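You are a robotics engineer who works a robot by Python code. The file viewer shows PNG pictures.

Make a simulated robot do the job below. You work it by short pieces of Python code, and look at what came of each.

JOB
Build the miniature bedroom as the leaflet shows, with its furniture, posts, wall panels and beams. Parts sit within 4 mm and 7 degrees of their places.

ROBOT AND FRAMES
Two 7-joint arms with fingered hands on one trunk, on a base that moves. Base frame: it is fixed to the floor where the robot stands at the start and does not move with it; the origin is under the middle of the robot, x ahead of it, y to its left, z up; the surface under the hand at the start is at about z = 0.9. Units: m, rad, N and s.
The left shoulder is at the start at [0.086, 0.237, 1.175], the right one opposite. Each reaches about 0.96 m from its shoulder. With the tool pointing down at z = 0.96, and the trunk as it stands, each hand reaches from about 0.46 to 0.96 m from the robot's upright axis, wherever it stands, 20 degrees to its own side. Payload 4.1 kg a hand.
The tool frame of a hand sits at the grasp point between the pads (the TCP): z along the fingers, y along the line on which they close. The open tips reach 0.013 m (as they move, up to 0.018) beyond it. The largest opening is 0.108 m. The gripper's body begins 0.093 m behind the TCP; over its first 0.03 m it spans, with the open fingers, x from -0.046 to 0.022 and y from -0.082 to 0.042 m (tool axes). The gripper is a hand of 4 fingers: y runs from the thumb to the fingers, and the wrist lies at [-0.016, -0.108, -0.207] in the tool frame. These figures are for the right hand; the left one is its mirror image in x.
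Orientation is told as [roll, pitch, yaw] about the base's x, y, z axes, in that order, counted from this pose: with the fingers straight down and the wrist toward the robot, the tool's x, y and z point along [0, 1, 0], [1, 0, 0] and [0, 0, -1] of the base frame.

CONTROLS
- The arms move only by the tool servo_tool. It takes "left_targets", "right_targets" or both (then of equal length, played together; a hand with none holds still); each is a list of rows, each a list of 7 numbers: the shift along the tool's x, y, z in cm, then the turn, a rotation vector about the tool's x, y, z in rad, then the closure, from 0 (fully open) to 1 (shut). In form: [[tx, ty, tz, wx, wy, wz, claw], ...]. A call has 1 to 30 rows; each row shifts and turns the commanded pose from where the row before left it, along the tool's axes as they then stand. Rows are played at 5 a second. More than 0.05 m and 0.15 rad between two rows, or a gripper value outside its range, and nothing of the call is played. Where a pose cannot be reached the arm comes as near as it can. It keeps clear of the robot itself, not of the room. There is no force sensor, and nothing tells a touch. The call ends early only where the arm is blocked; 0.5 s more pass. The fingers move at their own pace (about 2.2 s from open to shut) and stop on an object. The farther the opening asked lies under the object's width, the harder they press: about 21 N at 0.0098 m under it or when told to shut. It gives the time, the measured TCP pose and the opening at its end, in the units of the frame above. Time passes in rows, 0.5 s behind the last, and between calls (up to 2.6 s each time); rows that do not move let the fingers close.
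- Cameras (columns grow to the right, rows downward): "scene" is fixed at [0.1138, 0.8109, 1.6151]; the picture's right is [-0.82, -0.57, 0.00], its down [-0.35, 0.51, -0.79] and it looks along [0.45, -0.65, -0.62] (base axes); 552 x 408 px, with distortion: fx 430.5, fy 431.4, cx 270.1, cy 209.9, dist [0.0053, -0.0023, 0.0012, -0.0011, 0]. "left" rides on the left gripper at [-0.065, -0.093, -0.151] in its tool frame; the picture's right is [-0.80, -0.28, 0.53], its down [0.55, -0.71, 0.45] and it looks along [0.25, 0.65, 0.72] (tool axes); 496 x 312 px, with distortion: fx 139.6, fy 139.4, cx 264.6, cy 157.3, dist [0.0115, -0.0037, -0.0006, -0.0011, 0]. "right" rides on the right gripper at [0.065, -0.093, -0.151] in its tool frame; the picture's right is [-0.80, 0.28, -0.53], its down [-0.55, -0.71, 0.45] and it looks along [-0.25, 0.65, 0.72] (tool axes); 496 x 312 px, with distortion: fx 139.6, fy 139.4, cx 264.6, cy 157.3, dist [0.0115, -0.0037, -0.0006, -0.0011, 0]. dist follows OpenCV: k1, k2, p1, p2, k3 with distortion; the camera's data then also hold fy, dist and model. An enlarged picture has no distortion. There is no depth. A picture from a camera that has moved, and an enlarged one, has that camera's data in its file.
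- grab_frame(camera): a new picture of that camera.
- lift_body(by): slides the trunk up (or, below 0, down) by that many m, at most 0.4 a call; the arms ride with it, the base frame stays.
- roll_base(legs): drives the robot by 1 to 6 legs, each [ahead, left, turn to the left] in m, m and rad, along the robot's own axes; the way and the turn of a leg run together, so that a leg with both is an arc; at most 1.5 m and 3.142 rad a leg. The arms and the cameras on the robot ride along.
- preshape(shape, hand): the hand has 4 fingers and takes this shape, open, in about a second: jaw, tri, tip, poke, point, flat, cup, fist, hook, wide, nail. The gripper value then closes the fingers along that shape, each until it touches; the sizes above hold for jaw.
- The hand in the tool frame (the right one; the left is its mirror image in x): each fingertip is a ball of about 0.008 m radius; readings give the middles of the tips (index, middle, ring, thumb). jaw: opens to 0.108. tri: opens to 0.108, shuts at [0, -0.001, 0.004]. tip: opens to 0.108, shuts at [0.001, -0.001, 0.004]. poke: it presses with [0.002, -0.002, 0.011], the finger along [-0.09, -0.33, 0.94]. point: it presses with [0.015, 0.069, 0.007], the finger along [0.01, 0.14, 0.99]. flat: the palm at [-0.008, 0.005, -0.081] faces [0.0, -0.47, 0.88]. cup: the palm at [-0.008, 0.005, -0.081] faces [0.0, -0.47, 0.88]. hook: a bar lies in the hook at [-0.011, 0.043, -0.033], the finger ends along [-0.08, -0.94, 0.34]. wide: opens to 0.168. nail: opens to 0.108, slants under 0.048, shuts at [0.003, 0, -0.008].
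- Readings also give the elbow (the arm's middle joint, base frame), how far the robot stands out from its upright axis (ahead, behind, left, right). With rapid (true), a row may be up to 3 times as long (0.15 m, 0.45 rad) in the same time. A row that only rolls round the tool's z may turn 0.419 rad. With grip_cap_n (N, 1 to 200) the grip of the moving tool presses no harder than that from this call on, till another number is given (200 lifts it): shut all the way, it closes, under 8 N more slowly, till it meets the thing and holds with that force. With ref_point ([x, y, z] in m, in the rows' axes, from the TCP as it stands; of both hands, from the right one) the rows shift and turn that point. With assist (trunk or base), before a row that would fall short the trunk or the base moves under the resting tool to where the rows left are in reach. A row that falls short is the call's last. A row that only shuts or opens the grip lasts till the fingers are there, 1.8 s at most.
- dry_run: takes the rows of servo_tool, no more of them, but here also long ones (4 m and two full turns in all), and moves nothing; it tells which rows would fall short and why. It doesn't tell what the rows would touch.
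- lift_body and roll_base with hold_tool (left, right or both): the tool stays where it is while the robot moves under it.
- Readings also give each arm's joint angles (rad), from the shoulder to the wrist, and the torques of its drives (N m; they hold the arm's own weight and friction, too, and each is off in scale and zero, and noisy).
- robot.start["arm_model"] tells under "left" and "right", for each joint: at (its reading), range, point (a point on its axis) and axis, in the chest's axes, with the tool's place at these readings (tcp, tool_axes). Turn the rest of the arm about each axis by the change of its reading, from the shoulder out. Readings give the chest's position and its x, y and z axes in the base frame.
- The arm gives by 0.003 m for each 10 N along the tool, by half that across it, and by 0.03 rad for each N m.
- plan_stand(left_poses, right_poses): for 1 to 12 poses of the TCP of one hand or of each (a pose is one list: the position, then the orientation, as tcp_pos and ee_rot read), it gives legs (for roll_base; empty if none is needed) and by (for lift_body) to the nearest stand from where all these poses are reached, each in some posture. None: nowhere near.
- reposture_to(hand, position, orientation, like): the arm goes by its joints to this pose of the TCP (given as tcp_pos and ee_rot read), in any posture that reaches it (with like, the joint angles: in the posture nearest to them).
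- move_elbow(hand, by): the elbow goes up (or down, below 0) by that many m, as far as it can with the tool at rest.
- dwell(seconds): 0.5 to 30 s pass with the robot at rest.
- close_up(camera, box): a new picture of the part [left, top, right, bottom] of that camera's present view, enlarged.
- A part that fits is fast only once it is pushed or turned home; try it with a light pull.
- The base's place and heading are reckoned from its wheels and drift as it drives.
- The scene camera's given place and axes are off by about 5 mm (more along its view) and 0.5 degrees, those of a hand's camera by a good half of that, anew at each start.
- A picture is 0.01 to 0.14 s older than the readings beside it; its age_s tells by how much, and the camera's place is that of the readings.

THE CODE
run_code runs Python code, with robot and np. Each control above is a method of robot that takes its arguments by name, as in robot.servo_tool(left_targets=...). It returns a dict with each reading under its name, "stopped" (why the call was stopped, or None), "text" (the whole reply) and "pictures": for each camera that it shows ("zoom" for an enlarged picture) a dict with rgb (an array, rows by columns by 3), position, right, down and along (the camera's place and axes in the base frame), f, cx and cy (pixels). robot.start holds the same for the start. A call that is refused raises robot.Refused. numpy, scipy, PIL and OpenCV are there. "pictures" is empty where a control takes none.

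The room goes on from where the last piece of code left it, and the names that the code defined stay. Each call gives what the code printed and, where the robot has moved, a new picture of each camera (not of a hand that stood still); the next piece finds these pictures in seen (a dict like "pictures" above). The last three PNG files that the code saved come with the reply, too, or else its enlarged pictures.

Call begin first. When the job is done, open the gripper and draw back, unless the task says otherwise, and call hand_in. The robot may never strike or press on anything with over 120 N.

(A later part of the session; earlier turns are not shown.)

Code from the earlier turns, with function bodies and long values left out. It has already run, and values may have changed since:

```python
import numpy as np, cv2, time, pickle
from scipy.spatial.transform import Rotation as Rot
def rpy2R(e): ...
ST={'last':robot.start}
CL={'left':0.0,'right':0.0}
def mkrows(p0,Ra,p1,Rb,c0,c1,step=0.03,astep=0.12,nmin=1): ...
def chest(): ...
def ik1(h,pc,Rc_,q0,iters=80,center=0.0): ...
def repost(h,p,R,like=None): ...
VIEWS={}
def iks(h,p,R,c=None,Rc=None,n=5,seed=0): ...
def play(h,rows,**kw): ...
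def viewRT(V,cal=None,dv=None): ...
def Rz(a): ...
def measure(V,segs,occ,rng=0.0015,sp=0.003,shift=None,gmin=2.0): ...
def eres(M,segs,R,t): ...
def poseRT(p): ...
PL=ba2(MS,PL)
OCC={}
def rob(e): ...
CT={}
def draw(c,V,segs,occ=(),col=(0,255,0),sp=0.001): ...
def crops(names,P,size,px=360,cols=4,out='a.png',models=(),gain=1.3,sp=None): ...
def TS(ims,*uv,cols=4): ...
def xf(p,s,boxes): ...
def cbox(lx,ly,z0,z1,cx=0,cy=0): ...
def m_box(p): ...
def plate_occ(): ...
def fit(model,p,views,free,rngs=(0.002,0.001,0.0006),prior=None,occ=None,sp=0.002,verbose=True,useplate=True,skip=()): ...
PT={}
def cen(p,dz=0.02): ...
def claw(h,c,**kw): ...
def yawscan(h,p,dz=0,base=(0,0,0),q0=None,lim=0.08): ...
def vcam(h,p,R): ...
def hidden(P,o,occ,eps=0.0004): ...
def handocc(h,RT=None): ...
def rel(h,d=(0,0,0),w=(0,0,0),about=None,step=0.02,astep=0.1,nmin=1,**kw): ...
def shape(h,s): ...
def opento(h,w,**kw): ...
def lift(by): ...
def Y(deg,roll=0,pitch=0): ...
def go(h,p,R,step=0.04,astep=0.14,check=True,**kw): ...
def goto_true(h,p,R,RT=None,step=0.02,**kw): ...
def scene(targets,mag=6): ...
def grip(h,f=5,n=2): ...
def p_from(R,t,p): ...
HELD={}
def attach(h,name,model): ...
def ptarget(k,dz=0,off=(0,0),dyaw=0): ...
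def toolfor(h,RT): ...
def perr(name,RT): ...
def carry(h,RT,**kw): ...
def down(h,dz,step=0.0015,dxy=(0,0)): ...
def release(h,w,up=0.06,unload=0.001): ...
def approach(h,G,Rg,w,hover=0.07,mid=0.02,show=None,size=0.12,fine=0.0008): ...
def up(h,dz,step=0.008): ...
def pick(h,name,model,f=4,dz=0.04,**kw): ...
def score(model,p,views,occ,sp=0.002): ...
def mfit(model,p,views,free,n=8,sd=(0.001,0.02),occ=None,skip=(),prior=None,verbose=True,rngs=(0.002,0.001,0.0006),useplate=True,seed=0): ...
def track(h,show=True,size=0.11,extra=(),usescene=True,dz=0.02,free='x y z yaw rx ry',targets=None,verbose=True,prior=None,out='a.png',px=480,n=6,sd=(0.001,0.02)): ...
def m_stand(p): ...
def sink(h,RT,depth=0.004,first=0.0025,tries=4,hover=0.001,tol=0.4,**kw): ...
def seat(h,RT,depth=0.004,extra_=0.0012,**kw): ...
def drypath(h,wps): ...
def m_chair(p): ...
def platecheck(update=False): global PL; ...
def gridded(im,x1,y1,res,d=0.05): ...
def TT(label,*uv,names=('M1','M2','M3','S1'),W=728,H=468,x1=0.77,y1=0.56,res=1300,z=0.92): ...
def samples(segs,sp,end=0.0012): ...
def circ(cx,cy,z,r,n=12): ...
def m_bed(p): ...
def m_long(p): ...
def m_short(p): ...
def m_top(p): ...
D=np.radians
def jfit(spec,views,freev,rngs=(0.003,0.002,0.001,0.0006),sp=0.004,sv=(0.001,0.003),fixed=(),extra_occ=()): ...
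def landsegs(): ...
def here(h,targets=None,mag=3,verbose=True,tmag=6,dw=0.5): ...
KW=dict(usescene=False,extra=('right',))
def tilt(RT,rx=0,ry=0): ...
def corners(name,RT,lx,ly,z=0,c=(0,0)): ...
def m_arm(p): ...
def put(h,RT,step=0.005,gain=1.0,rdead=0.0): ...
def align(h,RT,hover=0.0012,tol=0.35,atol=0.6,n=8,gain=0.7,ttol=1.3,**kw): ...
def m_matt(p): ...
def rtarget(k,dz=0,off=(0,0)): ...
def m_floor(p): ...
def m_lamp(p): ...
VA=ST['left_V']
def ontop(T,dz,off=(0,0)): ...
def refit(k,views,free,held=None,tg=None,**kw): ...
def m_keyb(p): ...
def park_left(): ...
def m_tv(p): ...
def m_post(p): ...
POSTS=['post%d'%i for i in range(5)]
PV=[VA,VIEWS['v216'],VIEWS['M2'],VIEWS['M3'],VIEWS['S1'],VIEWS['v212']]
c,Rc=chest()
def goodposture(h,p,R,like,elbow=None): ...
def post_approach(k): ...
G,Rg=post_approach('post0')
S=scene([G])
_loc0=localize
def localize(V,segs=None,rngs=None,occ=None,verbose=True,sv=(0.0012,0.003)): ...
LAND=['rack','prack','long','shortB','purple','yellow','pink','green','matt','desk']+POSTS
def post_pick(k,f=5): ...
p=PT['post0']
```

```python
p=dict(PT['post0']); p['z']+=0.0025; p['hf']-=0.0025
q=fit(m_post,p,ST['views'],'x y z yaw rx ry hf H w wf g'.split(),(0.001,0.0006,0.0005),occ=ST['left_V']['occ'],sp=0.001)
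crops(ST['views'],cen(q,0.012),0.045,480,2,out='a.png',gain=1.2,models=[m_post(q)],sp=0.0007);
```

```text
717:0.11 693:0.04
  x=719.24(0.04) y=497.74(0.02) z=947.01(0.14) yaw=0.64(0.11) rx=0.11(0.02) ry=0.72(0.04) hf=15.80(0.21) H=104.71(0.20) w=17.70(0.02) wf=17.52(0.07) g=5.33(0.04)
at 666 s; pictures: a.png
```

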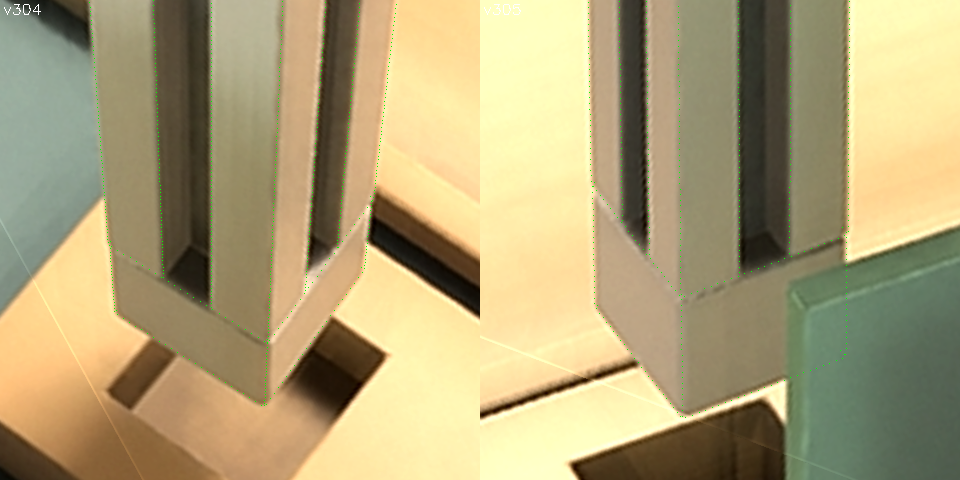

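```python
for k in POSTS[1:]: PT[k].update(w=.0177,wf=.0176,g=.0053,H=.1048,hf=.016,z=1.0322-0.1208); OCC[k]=m_post(PT[k])[1][0]
q.update(hf=.016,H=.1048,wf=.0176,z=q['z']-0.0002); PT['post0']=q; tg=HELD['left']['targets']; attach('left','post0',m_post); HELD['left']['targets']=tg
def htarget(k,yaw=-90): 
    R,t=ptarget(k); return R@Rz(D(yaw)),t
def post_carry(hole,yaw=-90,hover=0.03):
    R,t=ST['left_RT']; goto_true('left',[t[0],t[1],1.19],R,step=0.02)
    T=htarget(hole,yaw); p,R=toolfor('left',ontop(T,hover))
    go('left',[0.60,0.15,1.19],Y(yaw/2-10),step=0.035,verbose=False); go('left',[p[0],p[1],1.19],R,step=0.035,verbose=False)
    ST['left_RT']=(R,np.array([p[0],p[1],1.19])); return T
go('right',[0.52,-0.56,1.02],Y(25))
T_=post_carry('NM')
track('left',n=8,sd=(0.001,0.015),show=False,usescene=False); perr('post0',T_)
put('left',ontop(T_,0.04,(-0.004,0)),step=0.02); track('left',n=6,sd=(0.0007,0.01),size=0.16,dz=0.045,**KW); perr('post0',T_)
```

```text
right at [ 0.5163 -0.5588  1.0196] err mm [-3.7  1.2 -0.4] rot err [0.     0.     0.0017] w 0.0255 t 668.5
   q [1.461, 1.909, -1.798, 1.95, 1.963, -0.536, -0.332]
   q [1.354, 1.189, -0.902, 2.091, 1.634, -1.166, 0.293]
   q [1.655, 0.365, -1.019, 1.852, 1.614, -1.141, 0.197]
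  scores [635, 634, 634, 634, 611, 237, 206, 196]
484:0.07
  x=454.60(0.10) y=-227.41(0.14) z=1079.29(0.40) yaw=-92.14(0.17) rx=-0.20(0.11) ry=0.44(0.06)
  in-hand t [ -1.7019  -2.3289 109.8698] change [-1.2936  0.4204  0.3448]
  ERR mm [ -0.12  -0.11 147.92] deg [-0.43 -0.22 -0.09]
  scores [712, 702, 687, 677, 677, 608]
474:0.05 116:0.14
  x=449.12(0.04) y=-223.17(0.06) z=970.87(0.08) yaw=-92.11(0.15) rx=1.39(0.08) ry=0.96(0.05)
  in-hand t [ -3.3104  -4.8166 109.9733] change [-1.6085 -2.4877  0.1035]
  ERR mm [-4.16 -5.74 39.5 ] deg [-1.    1.35 -0.06]
at 680 s; pictures: scene, right, left, a.png
```

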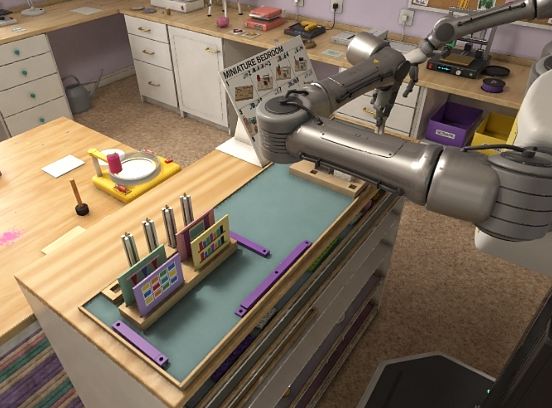

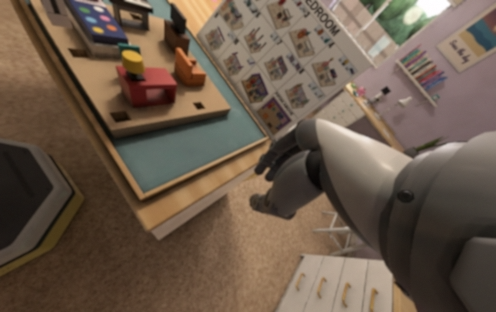

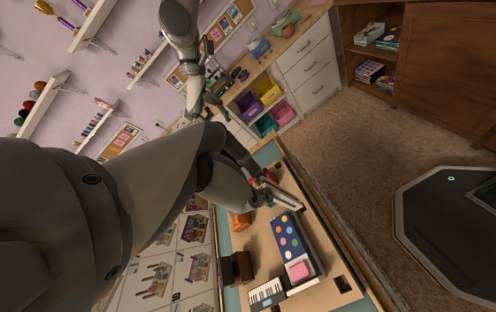

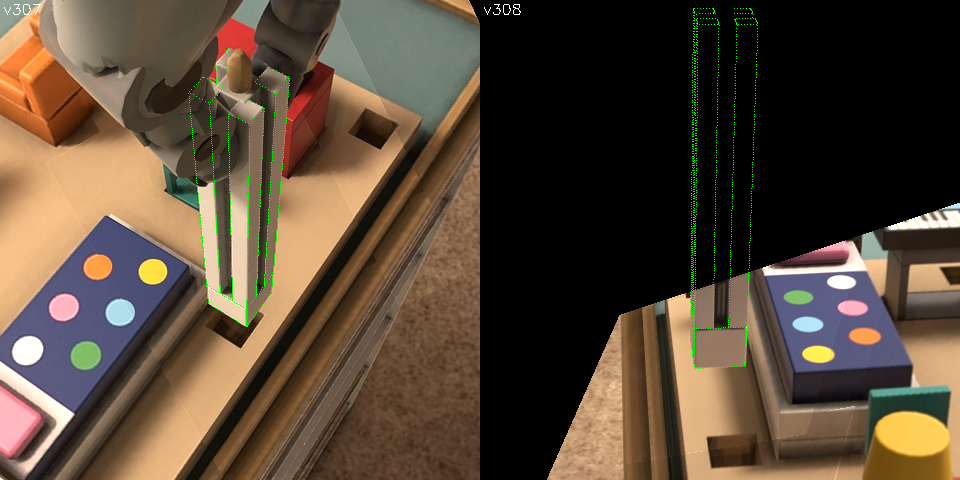

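```python
def observe(h,campos,yaw,pitch=0,**kw):
    R=Rz(D(yaw))@rpy2R([0,-D(pitch),0]); p=np.array(campos)-R@CT[h][1]; print('observer tcp',p); go(h,p,R,verbose=False,**kw)
observe('right',[0.43,-0.56,1.14],55)
PKW=dict(n=4,sd=(0.0006,0.008),**KW)
def ptrack(show=False,h='left',**kw):
    k=dict(PKW); k.update(kw); track(h,show=show,verbose=False,size=k.pop('size',0.07),dz=k.pop('dz',0.012),**k); name=HELD[h]['name']
    R,t=poseRT(PT[name]); e=(ptarget('NM')[0].T@(t-T_[1]))*1000; w=np.degrees(ptarget('NM')[0].T@Rot.from_matrix(R@T_[0].T).as_rotvec())
    print('foot',e.round(2),'rot',w.round(2),'inhand',(HELD[h]['t']*1000).round(1),'hand z %.1f'%(ST[h+'_RT'][1][2]*1000)); return e,w
ptrack()
put('left',ontop(T_,0.022,(-0.002,0)),step=0.008); ptrack()
put('left',ontop(T_,0.004,(-0.0005,0)),step=0.006); ptrack()
put('left',ontop(T_,0.0015),step=0.006); ptrack(True)
```

```text
observer tcp [ 0.5366 -0.5211  0.989 ]
   q [1.422, 1.717, -1.74, 1.724, 2.428, -0.771, -1.114]
loc v310 inl 556 / 1125 med 0.206 dv [ 0.4991  0.183  -0.2332  1.0292 -2.313  -0.4517]
foot [-6.53  3.75 39.27] rot [ 1.36  1.6  -0.06] inhand [ -4.2  -4.4 110.2] hand z 1080.9
loc v312 inl 550 / 1125 med 0.207 dv [ 0.1146  0.2919 -0.129   0.8238 -2.7876 -0.876 ]
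foot [-4.24  1.25 22.42] rot [ 0.18  0.41 -0.03] inhand [ -4.8  -4.5 110.2] hand z 1064.1
loc v314 inl 551 / 1125 med 0.208 dv [ 0.1198  0.2806 -0.1407  0.7983 -2.8736 -0.918 ]
foot [-2.16  0.61  5.23] rot [ 0.52  0.64 -0.17] inhand [ -5.7  -5.8 110.2] hand z 1047.0
foot [-0.49 -1.07  1.1 ] rot [-0.39  0.03 -0.12] inhand [ -6.2  -5.  110.1] hand z 1042.8
at 686 s; pictures: scene, right, left, a.png
```

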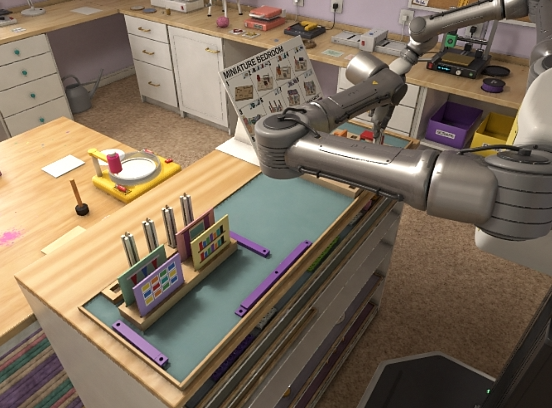

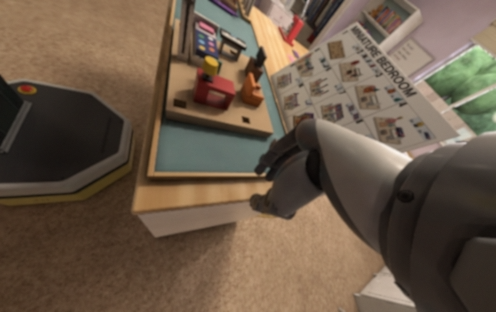

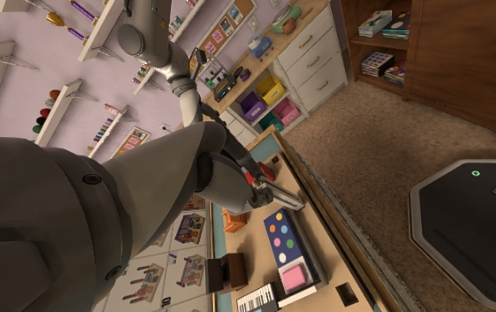

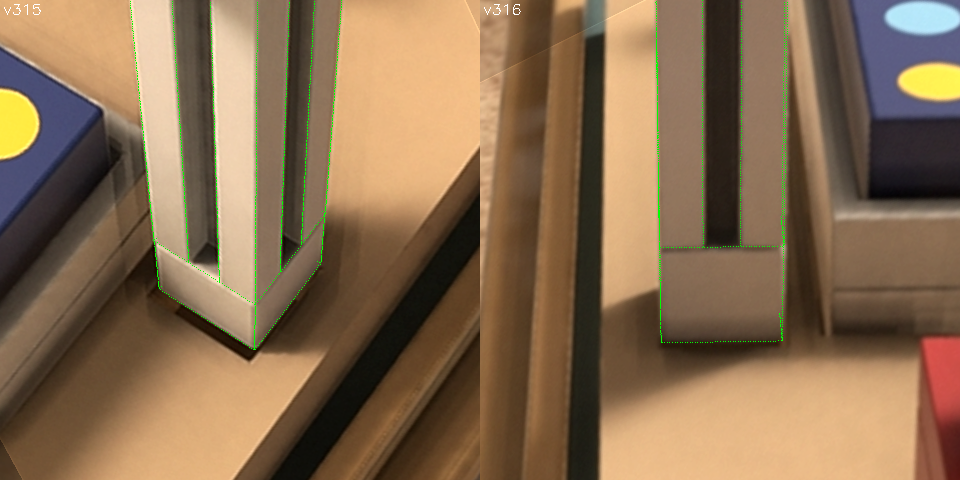

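```python
_loc1=localize
def localize(V,segs=None,**kw):
    if segs is None:
        segs=landsegs(); segs=segs[np.linalg.norm(segs.mean(1)-V['full']['position'],axis=1)<0.55]
    return _loc1(V,segs,**kw)
RP=poseRT(PL)[0]
def leanT(T,s,ang,off,z):
    w=RP@np.array([-s[1],s[0],0])*D(ang)
    return Rot.from_rotvec(w).as_matrix()@T[0],T[1]+RP@np.array([off[0],off[1],z])
s_=np.array([-1,1])
put('left',leanT(T_,s_,6,-s_*0.0015,0.004),step=0.004); e,w=ptrack()
for i in range(5):
    put('left',leanT(T_,s_,6,-s_*0.0016,0.0006),gain=0.85,rdead=D(0.7)); e,w=ptrack()
    if (e[:2]*s_).max()<-0.3 and (e[:2]*s_).min()>-3 and e[2]<0.95: break
ptrack(True)
```

```text
foot [ 0.88 -0.72  3.72] rot [-5.49 -5.52 -0.23] inhand [ -6.7  -6.3 110. ] hand z 1044.6
foot [ 2.16 -2.39  1.1 ] rot [-6.08 -5.55 -0.38] inhand [ -6.6  -5.1 110.2] hand z 1042.1
foot [ 1.18 -0.38  0.03] rot [-5.29 -5.3  -0.3 ] inhand [ -7.1  -6.6 110. ] hand z 1041.1
foot [ 1.48 -0.56  0.19] rot [-5.44 -5.46 -0.29] inhand [ -6.8  -6.4 110. ] hand z 1041.1
at 691 s; pictures: scene, left, a.png
```

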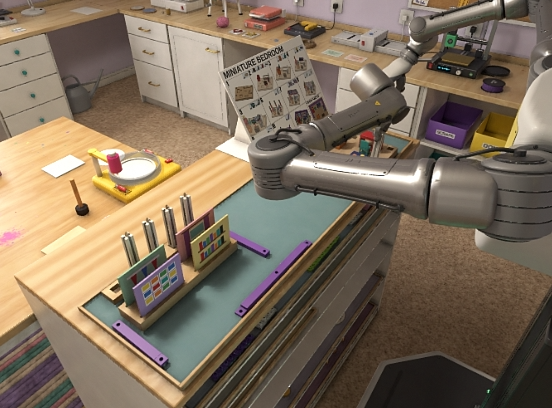

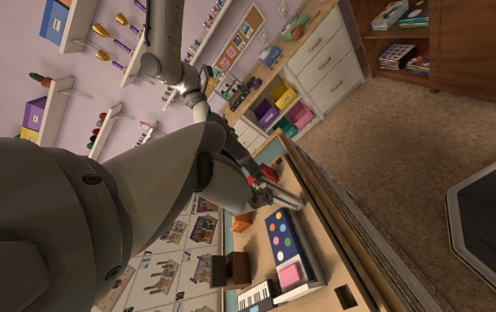

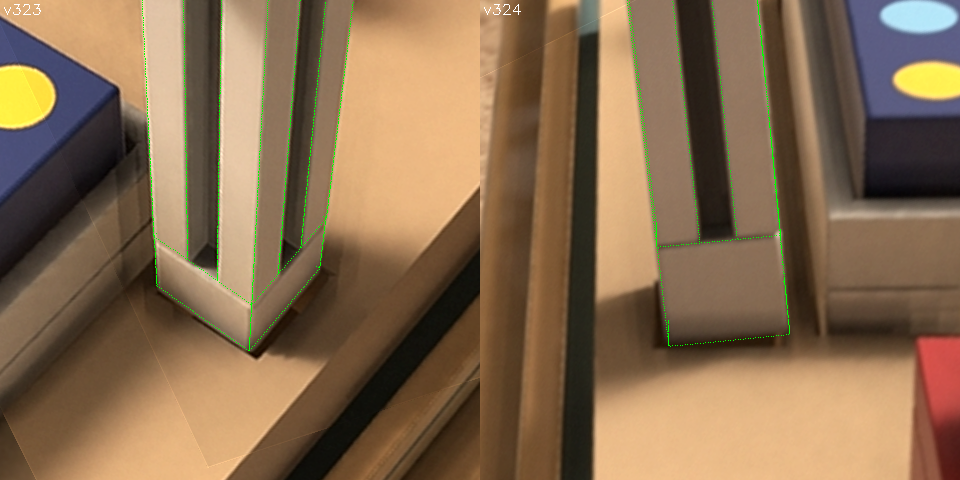

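```python
def pmove(d,step=0.001,h='left'):
    R,t=ST[h+'_RT']; goto_true(h,t+RP@np.array(d)/1000,R,step=step)
pmove([-e[0]-1.2,-e[1]+1.2,0]); e,w=ptrack()
pmove([-0.2,0.2,-2.5]); e,w=ptrack(True)
```

```text
foot [ 0.01 -0.62  0.46] rot [-6.22 -5.78 -0.26] inhand [ -6.2  -5.1 110.1] hand z 1041.2
foot [-0.32  0.15 -2.52] rot [-6.5  -6.04 -0.7 ] inhand [ -6.   -4.9 110.1] hand z 1038.2
at 694 s; pictures: scene, a.png
```

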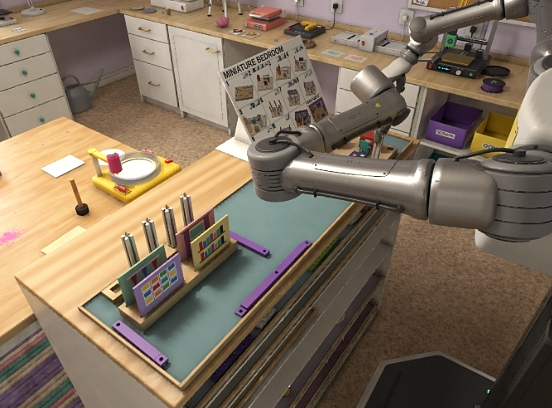

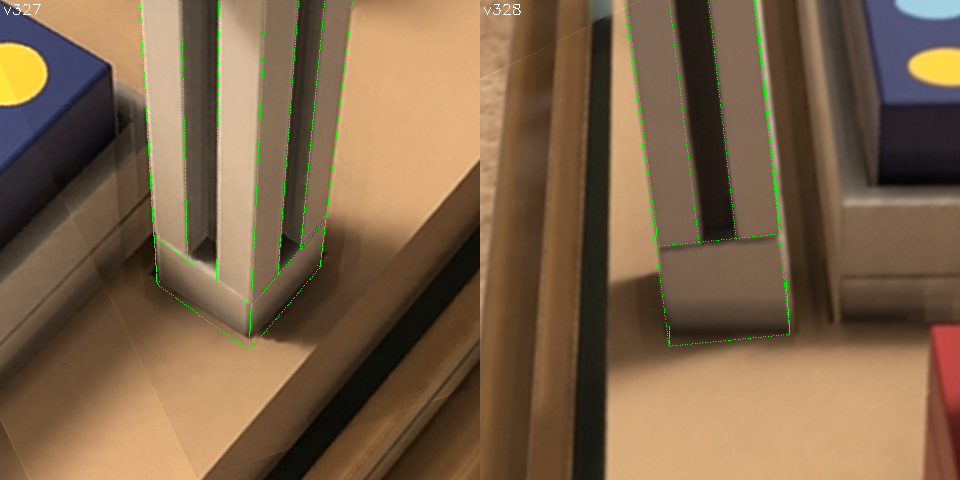

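```python
def slowput(T,n):
    h='left'; H=HELD[h]; R0_,t0=ST[h+'_RT']; p,R=toolfor(h,T); r=play(h,mkrows(t0,R0_,p,R,CL[h],CL[h],0.005,0.1,nmin=n)); ST[h+'_RT']=(R,p)
slowput(leanT(T_,s_,3,(0,0),-0.0035),4); e,w=ptrack()
slowput(leanT(T_,s_,0,(0,0),-0.005),4); e,w=ptrack()
if e[2]<-3.5:
    slowput(leanT(T_,s_,0,(0,0),-0.011),4); e,w=ptrack()
    if e[2]<-9: slowput(leanT(T_,s_,0,(0,0),-0.0168),4); e,w=ptrack()
ptrack(True,size=0.15,dz=0.06)
```

```text
foot [ 0.22 -0.68 -3.35] rot [-3.16 -2.81 -1.19] inhand [ -6.5  -3.8 110.1] hand z 1038.2
foot [-0.11 -0.35 -4.37] rot [0.09 0.09 0.46] inhand [ -7.5  -4.1 110.2] hand z 1037.5
foot [ -0.51   0.29 -11.52] rot [-0.2   0.15  0.01] inhand [ -7.3  -3.5 110.3] hand z 1030.5
foot [ -0.21   0.17 -15.87] rot [-0.09  0.42  0.01] inhand [ -7.9  -3.6 109.7] hand z 1025.5
foot [ -0.18   0.1  -15.63] rot [-0.19  0.37  0.51] inhand [ -7.9  -3.5 109.3] hand z 1025.3
at 702 s; pictures: scene, left, a.png
```

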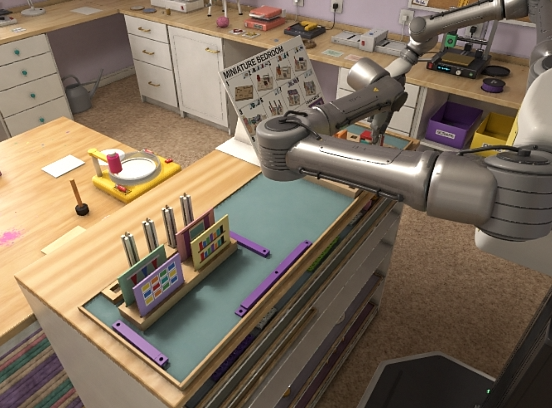

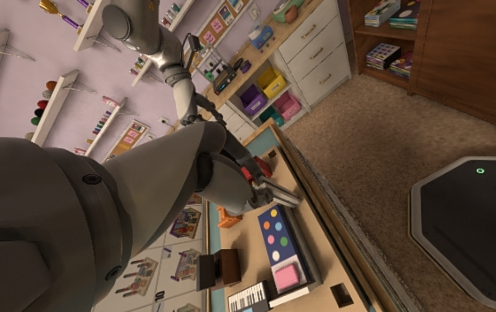

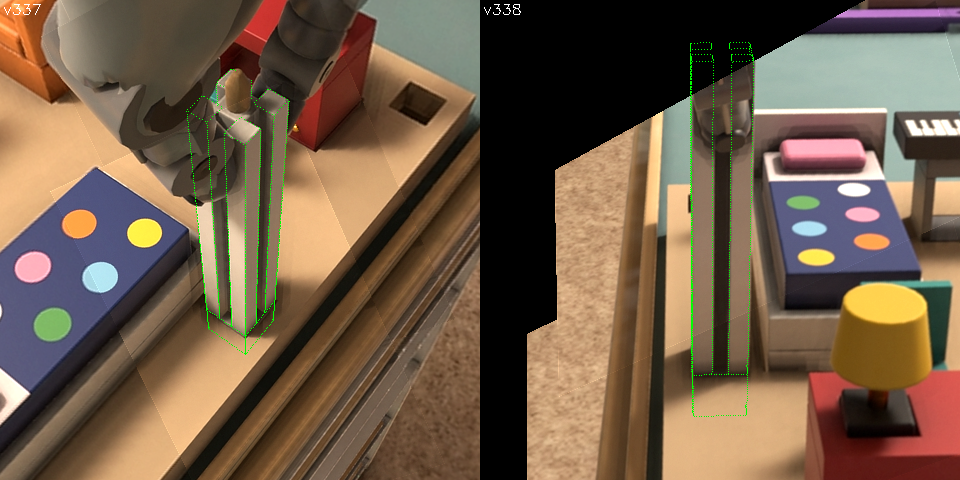

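```python
def post_release():
    k=HELD['left']['name']; down('left',-0.0007); opento('left',0.032)
    R,t=ST['left_RT']; goto_true('left',t+[0,0,0.035],R,step=0.008); goto_true('left',[t[0],t[1],1.13],R,step=0.025); HELD.pop('left'); OCC[k]=m_post(PT[k])[1][0]
    if k in LAND: LAND.remove(k)
def to_rack():
    go('left',[0.60,0.12,1.15],Y(-50),verbose=False); opento('left',0.03)
def post_dip(hole,s_,out):
    global T_
    T_=post_carry(hole); track('left',n=10,sd=(0.001,0.015),show=False,usescene=False,verbose=False)
    put('left',ontop(T_,0.085,np.array(out)*0.006),step=0.02); ptrack(n=6,sd=(0.0008,0.012))
    put('left',ontop(T_,0.035,np.array(out)*0.005),step=0.012); ptrack()
    put('left',leanT(T_,s_,6,-s_*0.0005,0.006),step=0.007); e,w=ptrack()
    for i in range(7):
        put('left',leanT(T_,s_,6,-s_*0.0016,0.0005 if i else 0.0015),gain=0.85,rdead=D(0.7)); e,w=ptrack()
        if (e[:2]*s_).max()<-0.3 and (e[:2]*s_).min()>-3 and e[2]<0.9 and abs(w[2])<1: return True,e
        if e[2]<-1: return True,e
    return False,e
def post_enter(s_,e):
    for i in range(3):
        if e[2]>-1.5:
            d=-e[:2]+1.2*s_ if i==0 else np.where(e[:2]*s_<-0.15,-e[:2]+0.8*s_,0.3*s_)
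            pmove([d[0],d[1],0 if i==0 else 0.8]); e,w=ptrack()
            pmove([0.2*s_[0],0.2*s_[1],-2.2-max(e[2],0)]); e,w=ptrack()
    return e[2]<-1.5
def post_home(s_):
    slowput(leanT(T_,s_,3,(0,0),-0.0037),4); e,w=ptrack()
    slowput(leanT(T_,s_,0,(0,0),-0.0055),4); e,w=ptrack()
    if e[2]<-3.5:
        slowput(leanT(T_,s_,0,(0,0),-0.011),4); e,w=ptrack()
        if e[2]<-9: slowput(leanT(T_,s_,0,(0,0),-0.0168),4); e,w=ptrack()
    return e[2]<-15
post_release(); to_rack()
G,Rg=post_approach('post1'); post_pick('post1',6); track('left',n=8,sd=(0.001,0.015),size=0.16,dz=0.06,usescene=False)
```

```text
q [1.325, 1.141, -0.991, 2.159, 1.449, -1.112, 0.492]
left at [0.7214 0.4418 1.102 ] err mm [ 2.6845 -0.5183  1.2   ] rot err [ 0.0029 -0.0021 -0.0048] w 0.0283 t 712.3
   q [1.133, 1.379, -1.037, 1.707, 1.271, -1.025, 0.634]
mid err [-0.0541 -1.0856 37.3571]
err [-0.2139 -1.2875  0.2149] [-0.2214 -0.1723  0.097 ]
err [-0.2384  0.224   0.3709] [0.2021 0.1649 0.1072]
grip w 0.0123 [[-1.5, 12.2, 3.5], [8.9, -3.2, -57.9], [26.5, -7.0, -65.9], [-0.3, -14.1, 2.9]]
  scores [588, 588, 587, 587, 586, 583, 538, 538]
483:0.09
  x=715.21(0.14) y=441.84(0.10) z=946.39(0.43) yaw=1.34(0.18) rx=0.08(0.06) ry=0.01(0.11)
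  in-hand t [ -1.2814  -2.1276 109.5245] change [-0.9957 -2.4088 -0.2457]
at 725 s; pictures: scene, left, a.png
```

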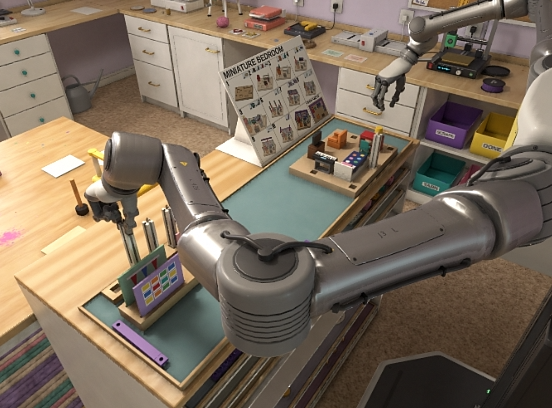

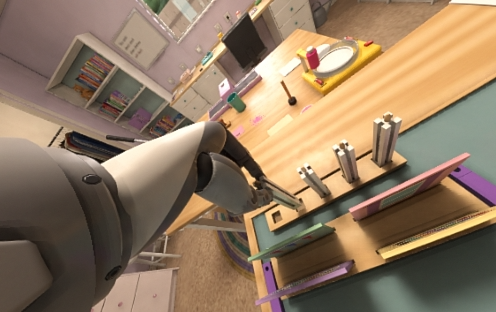

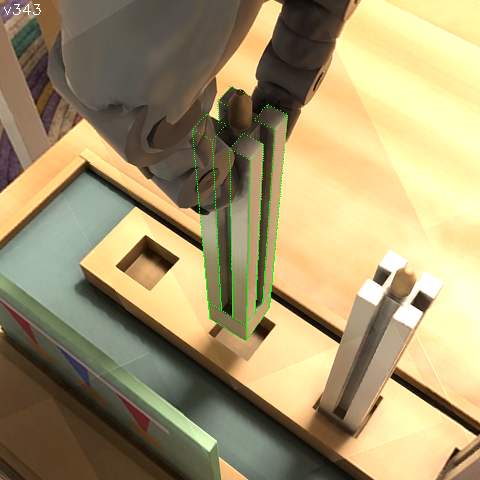

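```python
s_=np.array([-1,1]); ok,e=post_dip('NR',s_,(-1,-1))
if ok: ok=post_enter(s_,e); print('entered',ok)
if ok: ok=post_home(s_); print('home',ok)
ptrack(True,size=0.15,dz=0.06)
```

```text
q [1.365, 1.194, -0.892, 2.073, 1.669, -1.171, 0.269]
   q [1.794, 0.054, -1.025, 1.45, 1.607, -1.141, 0.113]
foot [-6.36 -5.72 85.74] rot [0.15 0.09 0.6 ] inhand [ -2.6  -3.7 109.6] hand z 1126.8
foot [-3.93 -4.67 36.25] rot [ 0.37 -0.01  0.76] inhand [ -2.2  -3.4 109.9] hand z 1077.6
foot [-0.51  0.33  4.91] rot [-6.04 -5.62 -0.13] inhand [ -2.7  -3.4 110.1] hand z 1045.4
foot [ 1.89 -1.91  1.6 ] rot [-6.04 -5.66 -0.58] inhand [ -2.5  -3.1 110.2] hand z 1042.1
foot [ 1.78 -1.64  0.83] rot [-6.12 -5.69 -0.55] inhand [ -2.4  -3.1 110.1] hand z 1041.2
foot [-1.21  0.58  1.53] rot [-5.93 -5.57 -0.02] inhand [ -2.7  -3.5 110.2] hand z 1042.1
foot [ 0.08 -0.44 -2.26] rot [-6.95 -6.29 -0.02] inhand [ -1.1  -1.8 110.2] hand z 1037.9
entered True
foot [ 0.46 -1.25 -4.17] rot [-3.64 -3.42 -1.65] inhand [ -0.6  -0.8 110.3] hand z 1037.1
foot [-0.34 -0.08 -5.13] rot [0.07 0.   0.46] inhand [ -0.9  -1.8 109.8] hand z 1036.1
foot [ -0.47   0.09 -10.38] rot [-0.27  0.5  -0.07] inhand [ -1.8  -1.3 109.5] hand z 1030.5
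foot [ -0.2    0.02 -15.42] rot [ 0.42  0.22 -0.39] inhand [ -1.9  -1.3 108.7] hand z 1024.7
home True
foot [ -0.17  -0.01 -15.43] rot [ 0.34  0.15 -0.36] inhand [ -1.8  -1.3 108.8] hand z 1024.7
at 752 s; pictures: scene, left, a.png
```

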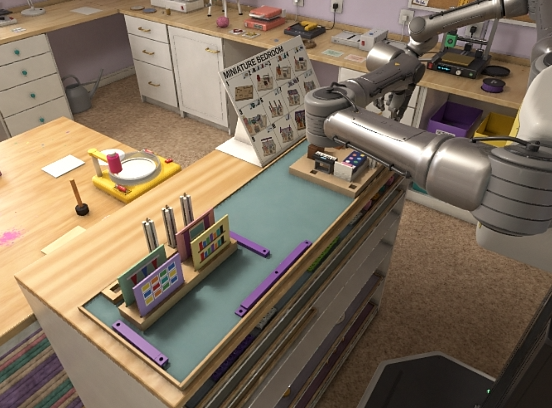

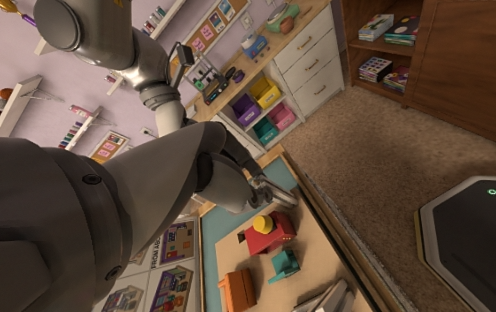

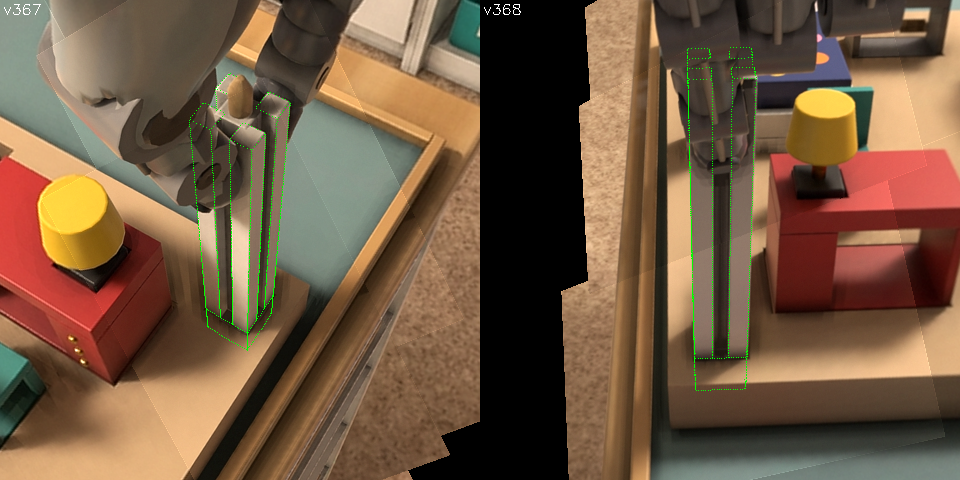

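```python
post_release(); observe('right',[0.47,-0.60,1.14],22); to_rack()
G,Rg=post_approach('post2'); post_pick('post2',6); track('left',n=8,sd=(0.001,0.015),show=False,usescene=False)
ok=abs(HELD['left']['t'][2]-0.11)<0.003 and np.abs(HELD['left']['t'][:2]).max()<0.008
if ok: ok,e=post_dip('FR',s_,(0,-1))
if ok: ok=post_enter(s_,e); print('entered',ok)
if ok: ok=post_home(s_); print('home',ok)
ptrack(True,size=0.15,dz=0.06)
```

```text
observer tcp [ 0.5806 -0.6254  0.989 ]
   q [1.438, 1.707, -1.824, 1.559, 2.267, -0.576, -0.623]
   q [1.319, 1.134, -0.97, 2.15, 1.457, -1.134, 0.476]
left at [0.7201 0.3879 1.1001] err mm [ 3.7943  0.5566 -0.7   ] rot err [-0.0002 -0.004   0.0011] w 0.0291 t 766.1
   q [1.124, 1.321, -1.004, 1.796, 1.173, -1.1, 0.778]
mid err [-0.7557 -0.7799 36.9732]
err [ 0.8408 -0.2368  0.3828] [ 0.0121 -0.0787 -0.1047]
err [-0.0583  0.1316 -0.1649] [ 0.0124 -0.0633 -0.0878]
grip w 0.0112 [[-1.2, 12.5, 3.9], [9.3, -4.3, -57.9], [27.2, -5.2, -66.2], [-0.1, -12.1, 3.1]]
  scores [601, 601, 601, 601, 601, 588, 573, 164]
479:0.08
  x=713.99(0.14) y=387.33(0.10) z=946.90(0.41) yaw=0.93(0.19) rx=0.55(0.06) ry=0.27(0.11)
  in-hand t [  0.2434  -1.9424 109.3159] change [ 0.1016 -1.5866  0.0811]
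   q [1.344, 1.189, -0.871, 2.075, 1.656, -1.19, 0.274]
   q [1.888, -0.096, -0.969, 0.77, 1.805, -1.223, -0.421]
foot [-1.56 -2.12 87.31] rot [ 0.22  1.07 -0.32] inhand [ -2.3  -0.9 109.4] hand z 1128.0
foot [-1.01 -9.79 34.25] rot [-0.87  0.33 -0.13] inhand [ -2.2   0.7 109.7] hand z 1075.3
foot [-4.39  5.5   5.67] rot [-4.05 -3.95  0.25] inhand [ -6.   -2.3 109.4] hand z 1046.0
foot [ 0.84 -1.78  1.86] rot [-6.29 -5.6   0.14] inhand [ -6.4  -1.3 109.5] hand z 1041.6
foot [ 1.21 -1.23 -0.25] rot [-5.62 -5.14  0.08] inhand [ -7.3  -2.3 110. ] hand z 1040.4
foot [-0.21  0.21  0.81] rot [-6.07 -5.58  0.11] inhand [ -6.5  -1.9 109.1] hand z 1040.3
foot [ 0.22 -0.29 -2.35] rot [-6.65 -5.9  -0.09] inhand [ -5.7  -0.9 109.9] hand z 1037.7
entered True
foot [ 0.07 -0.11 -3.17] rot [-2.85 -3.17 -0.2 ] inhand [ -5.7  -1.4 109.7] hand z 1037.8
foot [-0.1   0.13 -6.37] rot [0.04 0.37 0.06] inhand [ -6.1  -0.8 109.7] hand z 1034.8
foot [ -0.12   0.07 -10.19] rot [-0.15  0.24  0.15] inhand [ -6.9  -0.4 109.6] hand z 1031.0
foot [ -0.18   0.03 -16.57] rot [0.25 0.07 0.2 ] inhand [ -6.7  -1.1 110. ] hand z 1025.0
home True
foot [ -0.18   0.   -16.53] rot [0.24 0.05 0.2 ] inhand [ -6.7  -1.1 110. ] hand z 1025.0
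at 809 s; pictures: scene, right, left, a.png
```

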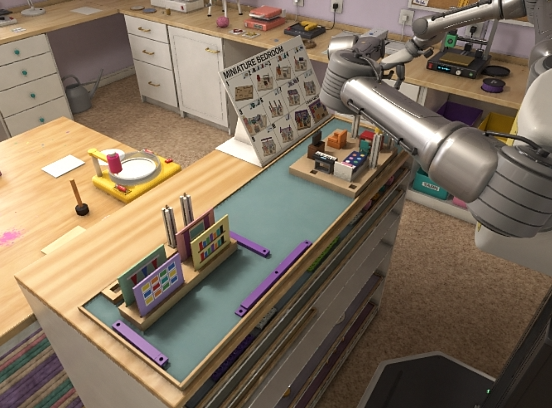

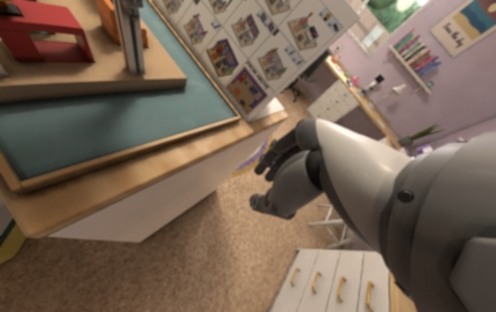

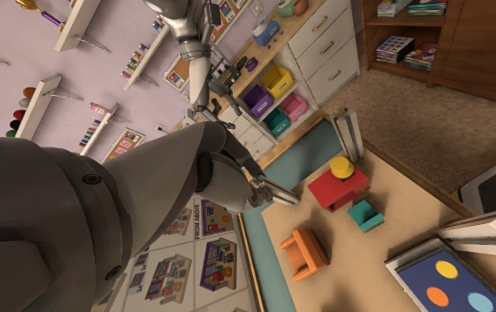

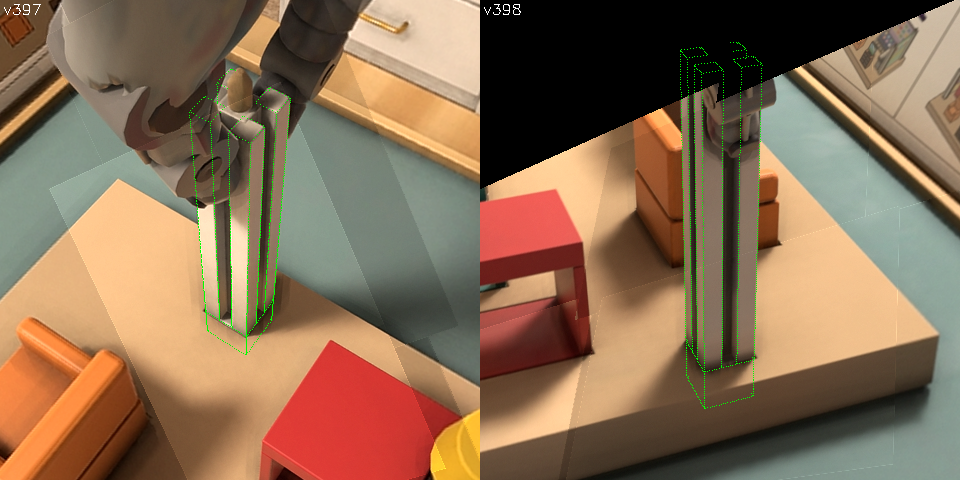

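```python
post_release(); observe('right',[0.38,-0.52,1.17],40); to_rack()
G,Rg=post_approach('post3'); post_pick('post3',6); track('left',n=8,sd=(0.001,0.015),show=False,usescene=False)
T_=post_carry('NL'); track('left',n=10,sd=(0.001,0.015),show=False,usescene=False,verbose=False)
put('left',ontop(T_,0.065,(-0.007,0.007)),step=0.02); ptrack(True,n=6,sd=(0.0008,0.012),usescene=True,size=0.2,dz=0.03,px=400)
```

```text
observer tcp [ 0.493 -0.51   1.019]
   q [1.511, 1.929, -1.794, 2.053, 2.075, -0.613, -0.571]
   q [2.08, 1.194, -1.965, 2.149, 1.648, -0.531, 0.489]
left at [0.7157 0.3315 1.1018] err mm [ 1.8559 -0.9727  1.    ] rot err [ 0.0021  0.0029 -0.0015] w 0.0275 t 821.6
   q [1.946, 1.283, -2.135, 1.874, 1.255, -0.649, 1.138]
mid err [-0.3128  0.3769 38.3365]
err [ 1.603  -0.3338 -0.3475] [ 0.0156  0.043  -0.1698]
err [ 0.2533 -0.376  -0.1587] [0.0645 0.1151 0.3466]
grip w 0.0132 [[0.1, 11.2, 4.4], [8.9, -1.5, -63.9], [26.8, -5.2, -70.8], [-0.1, -13.6, 2.4]]
  scores [605, 605, 605, 605, 605, 605, 595, 571]
468:0.06
  x=710.77(0.14) y=331.48(0.10) z=946.89(0.40) yaw=-2.25(0.18) rx=-0.39(0.06) ry=-0.17(0.10)
  in-hand t [ -0.778   -1.8048 109.036 ] change [-1.3321 -1.4631 -0.2068]
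   q [2.053, 1.274, -1.805, 2.065, 1.957, -0.691, 0.124]
   q [2.096, 0.803, -1.576, 2.119, 2.049, -0.599, 0.028]
foot [-8.42  5.35 65.54] rot [ 0.6   0.12 -0.6 ] inhand [ -0.3  -2.  109.6] hand z 1106.5
at 843 s; pictures: scene, right, left, a.png
```

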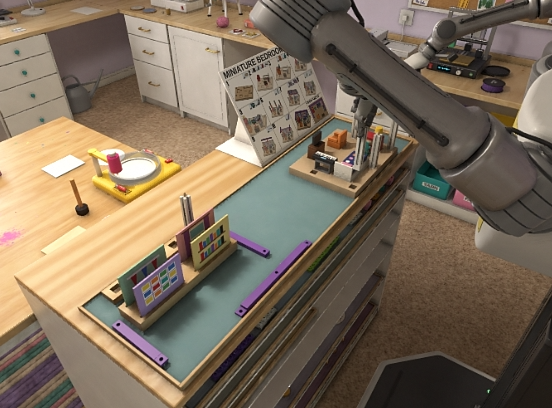

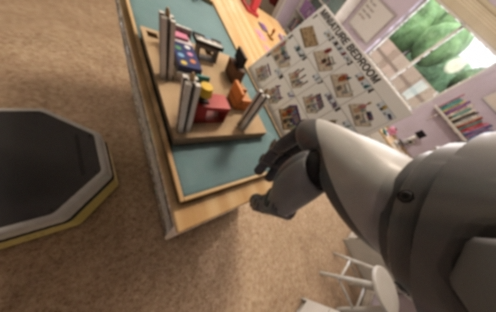

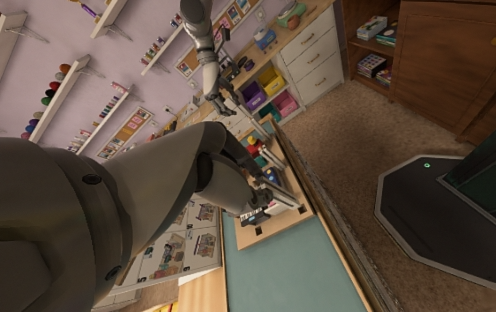

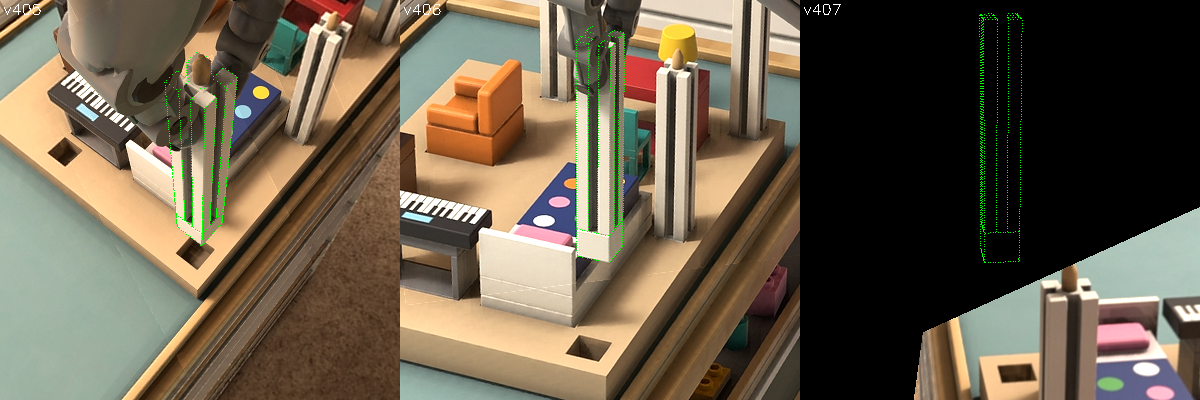

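```python
PKW=dict(n=4,sd=(0.0006,0.008),usescene=True)
def post_dip2(s_,out):
    put('left',leanT(T_,s_,3,np.array(out)*0.005,0.03),step=0.01); ptrack()
    put('left',leanT(T_,s_,6,np.array(out)*0.001,0.007),step=0.007); e,w=ptrack()
    for i in range(7):
        put('left',leanT(T_,s_,6,-s_*0.0015,0.0005 if i else 0.0015),gain=0.85,rdead=D(0.7)); e,w=ptrack()
        if (e[:2]*s_).max()<-0.3 and (e[:2]*s_).min()>-3 and e[2]<0.9 and abs(w[2])<1: return True,e
        if e[2]<-1: return True,e
    return False,e
ok,e=post_dip2(s_,(-1,1))
if ok: ok=post_enter(s_,e); print('entered',ok)
if ok: ok=post_home(s_); print('home',ok)
ptrack(True,size=0.15,dz=0.06)
```

```text
foot [-5.34  4.87 30.54] rot [-3.17 -2.93 -0.15] inhand [ -0.6  -2.4 109.2] hand z 1070.9
foot [-1.6   3.05  6.81] rot [-5.95 -5.61 -0.13] inhand [ -1.1  -2.7 108.9] hand z 1046.2
foot [ 0.91 -1.25  2.73] rot [-5.92 -5.56 -0.09] inhand [ -1.1  -2.7 109. ] hand z 1042.3
foot [ 0.71 -2.02  0.91] rot [-5.85 -5.52 -0.12] inhand [ -1.   -2.7 109.1] hand z 1040.5
foot [ 2.48 -1.85  0.8 ] rot [-5.68 -5.65  0.25] inhand [ -0.9  -2.6 109.2] hand z 1040.4
foot [0.65 0.17 0.32] rot [-6.37 -6.77  0.02] inhand [  1.2  -1.3 109.1] hand z 1039.5
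foot [ 0.26 -0.49 -3.1 ] rot [-6.59 -6.97 -0.17] inhand [  1.6  -0.7 109.4] hand z 1036.3
entered True
foot [-0.15 -0.19 -4.13] rot [-3.95 -2.67  0.25] inhand [  0.6   1.4 109.4] hand z 1036.4
foot [ 0.12 -0.2  -4.91] rot [0.18 0.42 0.39] inhand [ -0.8   0.5 109.7] hand z 1036.1
foot [ -0.61   0.53 -10.62] rot [-0.01 -0.25 -0.29] inhand [  0.5   0.7 109.5] hand z 1030.2
foot [ -0.05   0.09 -15.67] rot [ 0.28 -0.03 -0.1 ] inhand [  0.1   0.4 109.5] hand z 1025.1
home True
foot [ -0.03   0.1  -15.76] rot [ 0.39 -0.01 -0.12] inhand [  0.2   0.3 109.6] hand z 1025.1
at 862 s; pictures: scene, left, a.png
```

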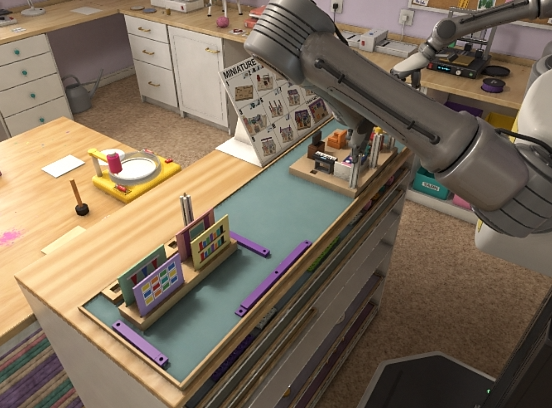

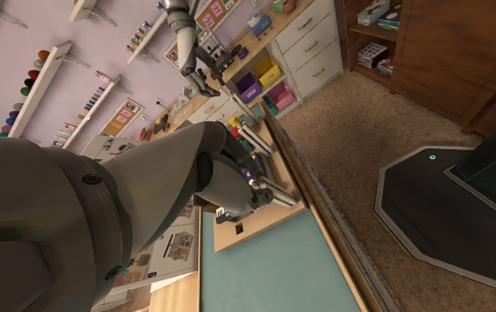

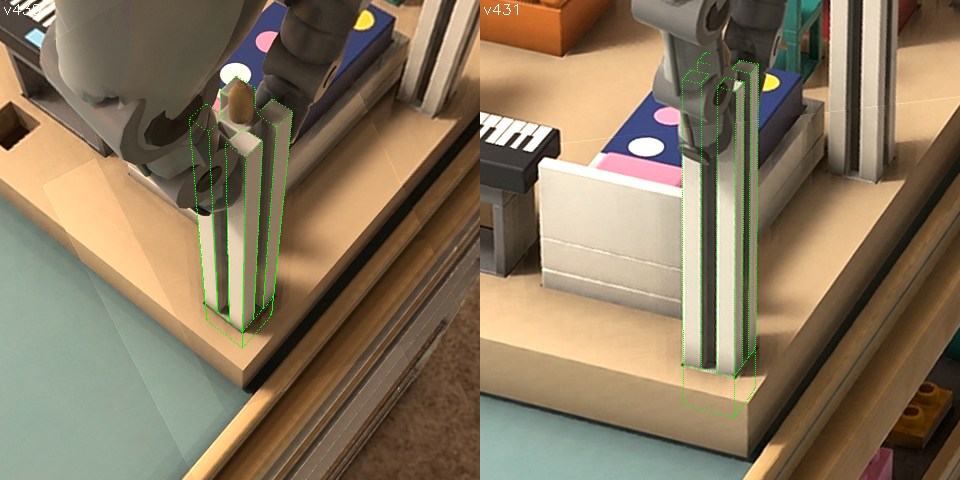

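```python
post_release(); to_rack()
G,Rg=post_approach('post4'); post_pick('post4',6); track('left',n=8,sd=(0.001,0.015),show=False,usescene=False)
T_=post_carry('FL'); track('left',n=10,sd=(0.001,0.015),show=False,usescene=False,verbose=False)
put('left',ontop(T_,0.065,(-0.002,0.010)),step=0.02); e,w=ptrack(n=6,sd=(0.0008,0.012))
ok=e[1]>5
if ok: ok,e=post_dip2(s_,(-0.3,1.4))
if ok: ok=post_enter(s_,e); print('entered',ok)
if ok: ok=post_home(s_); print('home',ok)
ptrack(True,size=0.15,dz=0.06)
```

```text
q [2.225, 1.134, -2.152, 2.145, 1.731, -0.403, 0.461]
left at [0.7109 0.2804 1.0987] err mm [-0.6066  2.8758 -2.1   ] rot err [ 0.0009 -0.002  -0.0058] w 0.0317 t 872.6
   q [1.977, 1.206, -2.168, 1.923, 1.168, -0.658, 1.311]
mid err [ 1.4668 -0.3107 37.7574]
err [-0.4198 -0.7627  2.7267] [-0.0839  0.3389  0.1773]
err [ 0.3408 -0.0205 -0.0076] [-0.1815 -0.2781  0.1612]
grip w 0.0112 [[-1.3, 11.0, 3.3], [9.4, -3.1, -58.0], [27.0, -6.6, -64.7], [-0.1, -14.7, 3.7]]
  scores [582, 582, 582, 581, 558, 558, 507, 504]
473:0.06
  x=706.34(0.14) y=276.52(0.10) z=946.42(0.42) yaw=-0.98(0.19) rx=-0.09(0.06) ry=0.34(0.11)
  in-hand t [ -0.9277  -5.022  109.4367] change [-1.5566 -3.8355  0.0503]
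   q [2.094, 1.269, -1.859, 2.063, 1.979, -0.668, 0.108]
   q [1.922, 0.672, -1.449, 1.634, 2.236, -0.883, -0.408]
foot [-3.99  8.7  65.69] rot [-1.82 -1.08 -0.67] inhand [ -2.7  -4.8 108.8] hand z 1105.8
foot [-3.43 11.22 32.09] rot [-3.98 -2.94 -0.57] inhand [ -3.8  -7.7 105.7] hand z 1069.3
foot [-4.35  2.48  5.78] rot [-4.33 -3.8  -0.5 ] inhand [ -7.2 -10.1 106.8] hand z 1044.5
foot [3.29 0.69 0.65] rot [-4.06 -6.11 -4.69] inhand [ -5.1 -10.9 108.2] hand z 1040.6
foot [1.27 0.55 0.83] rot [-6.06 -6.2   0.59] inhand [ -5.7 -12.8 107.3] hand z 1040.1
foot [-1.42 -0.88 -1.04] rot [-4.82 -5.14 -0.56] inhand [ -8.  -13.6 108.3] hand z 1039.6
foot [-0.79  0.68  0.81] rot [-5.31 -4.25 -1.25] inhand [ -7.4 -13.  107.4] hand z 1040.4
foot [-0.01  0.09 -3.11] rot [-5.23 -4.14 -0.37] inhand [ -6.6 -12.2 108.3] hand z 1037.2
entered True
foot [-0.34 -0.29 -1.65] rot [-2.69 -2.43 -0.94] inhand [ -5.9 -12.2 106.2] hand z 1036.6
foot [ 1.13  2.44 -3.37] rot [-1.22  0.12  0.5 ] inhand [ -6.1 -14.  104.6] hand z 1033.1
home False
foot [-0.22  4.26 -4.05] rot [0.37 1.42 1.  ] inhand [ -7.3 -15.8 105.2] hand z 1033.1
at 943 s; pictures: scene, left, a.png
```

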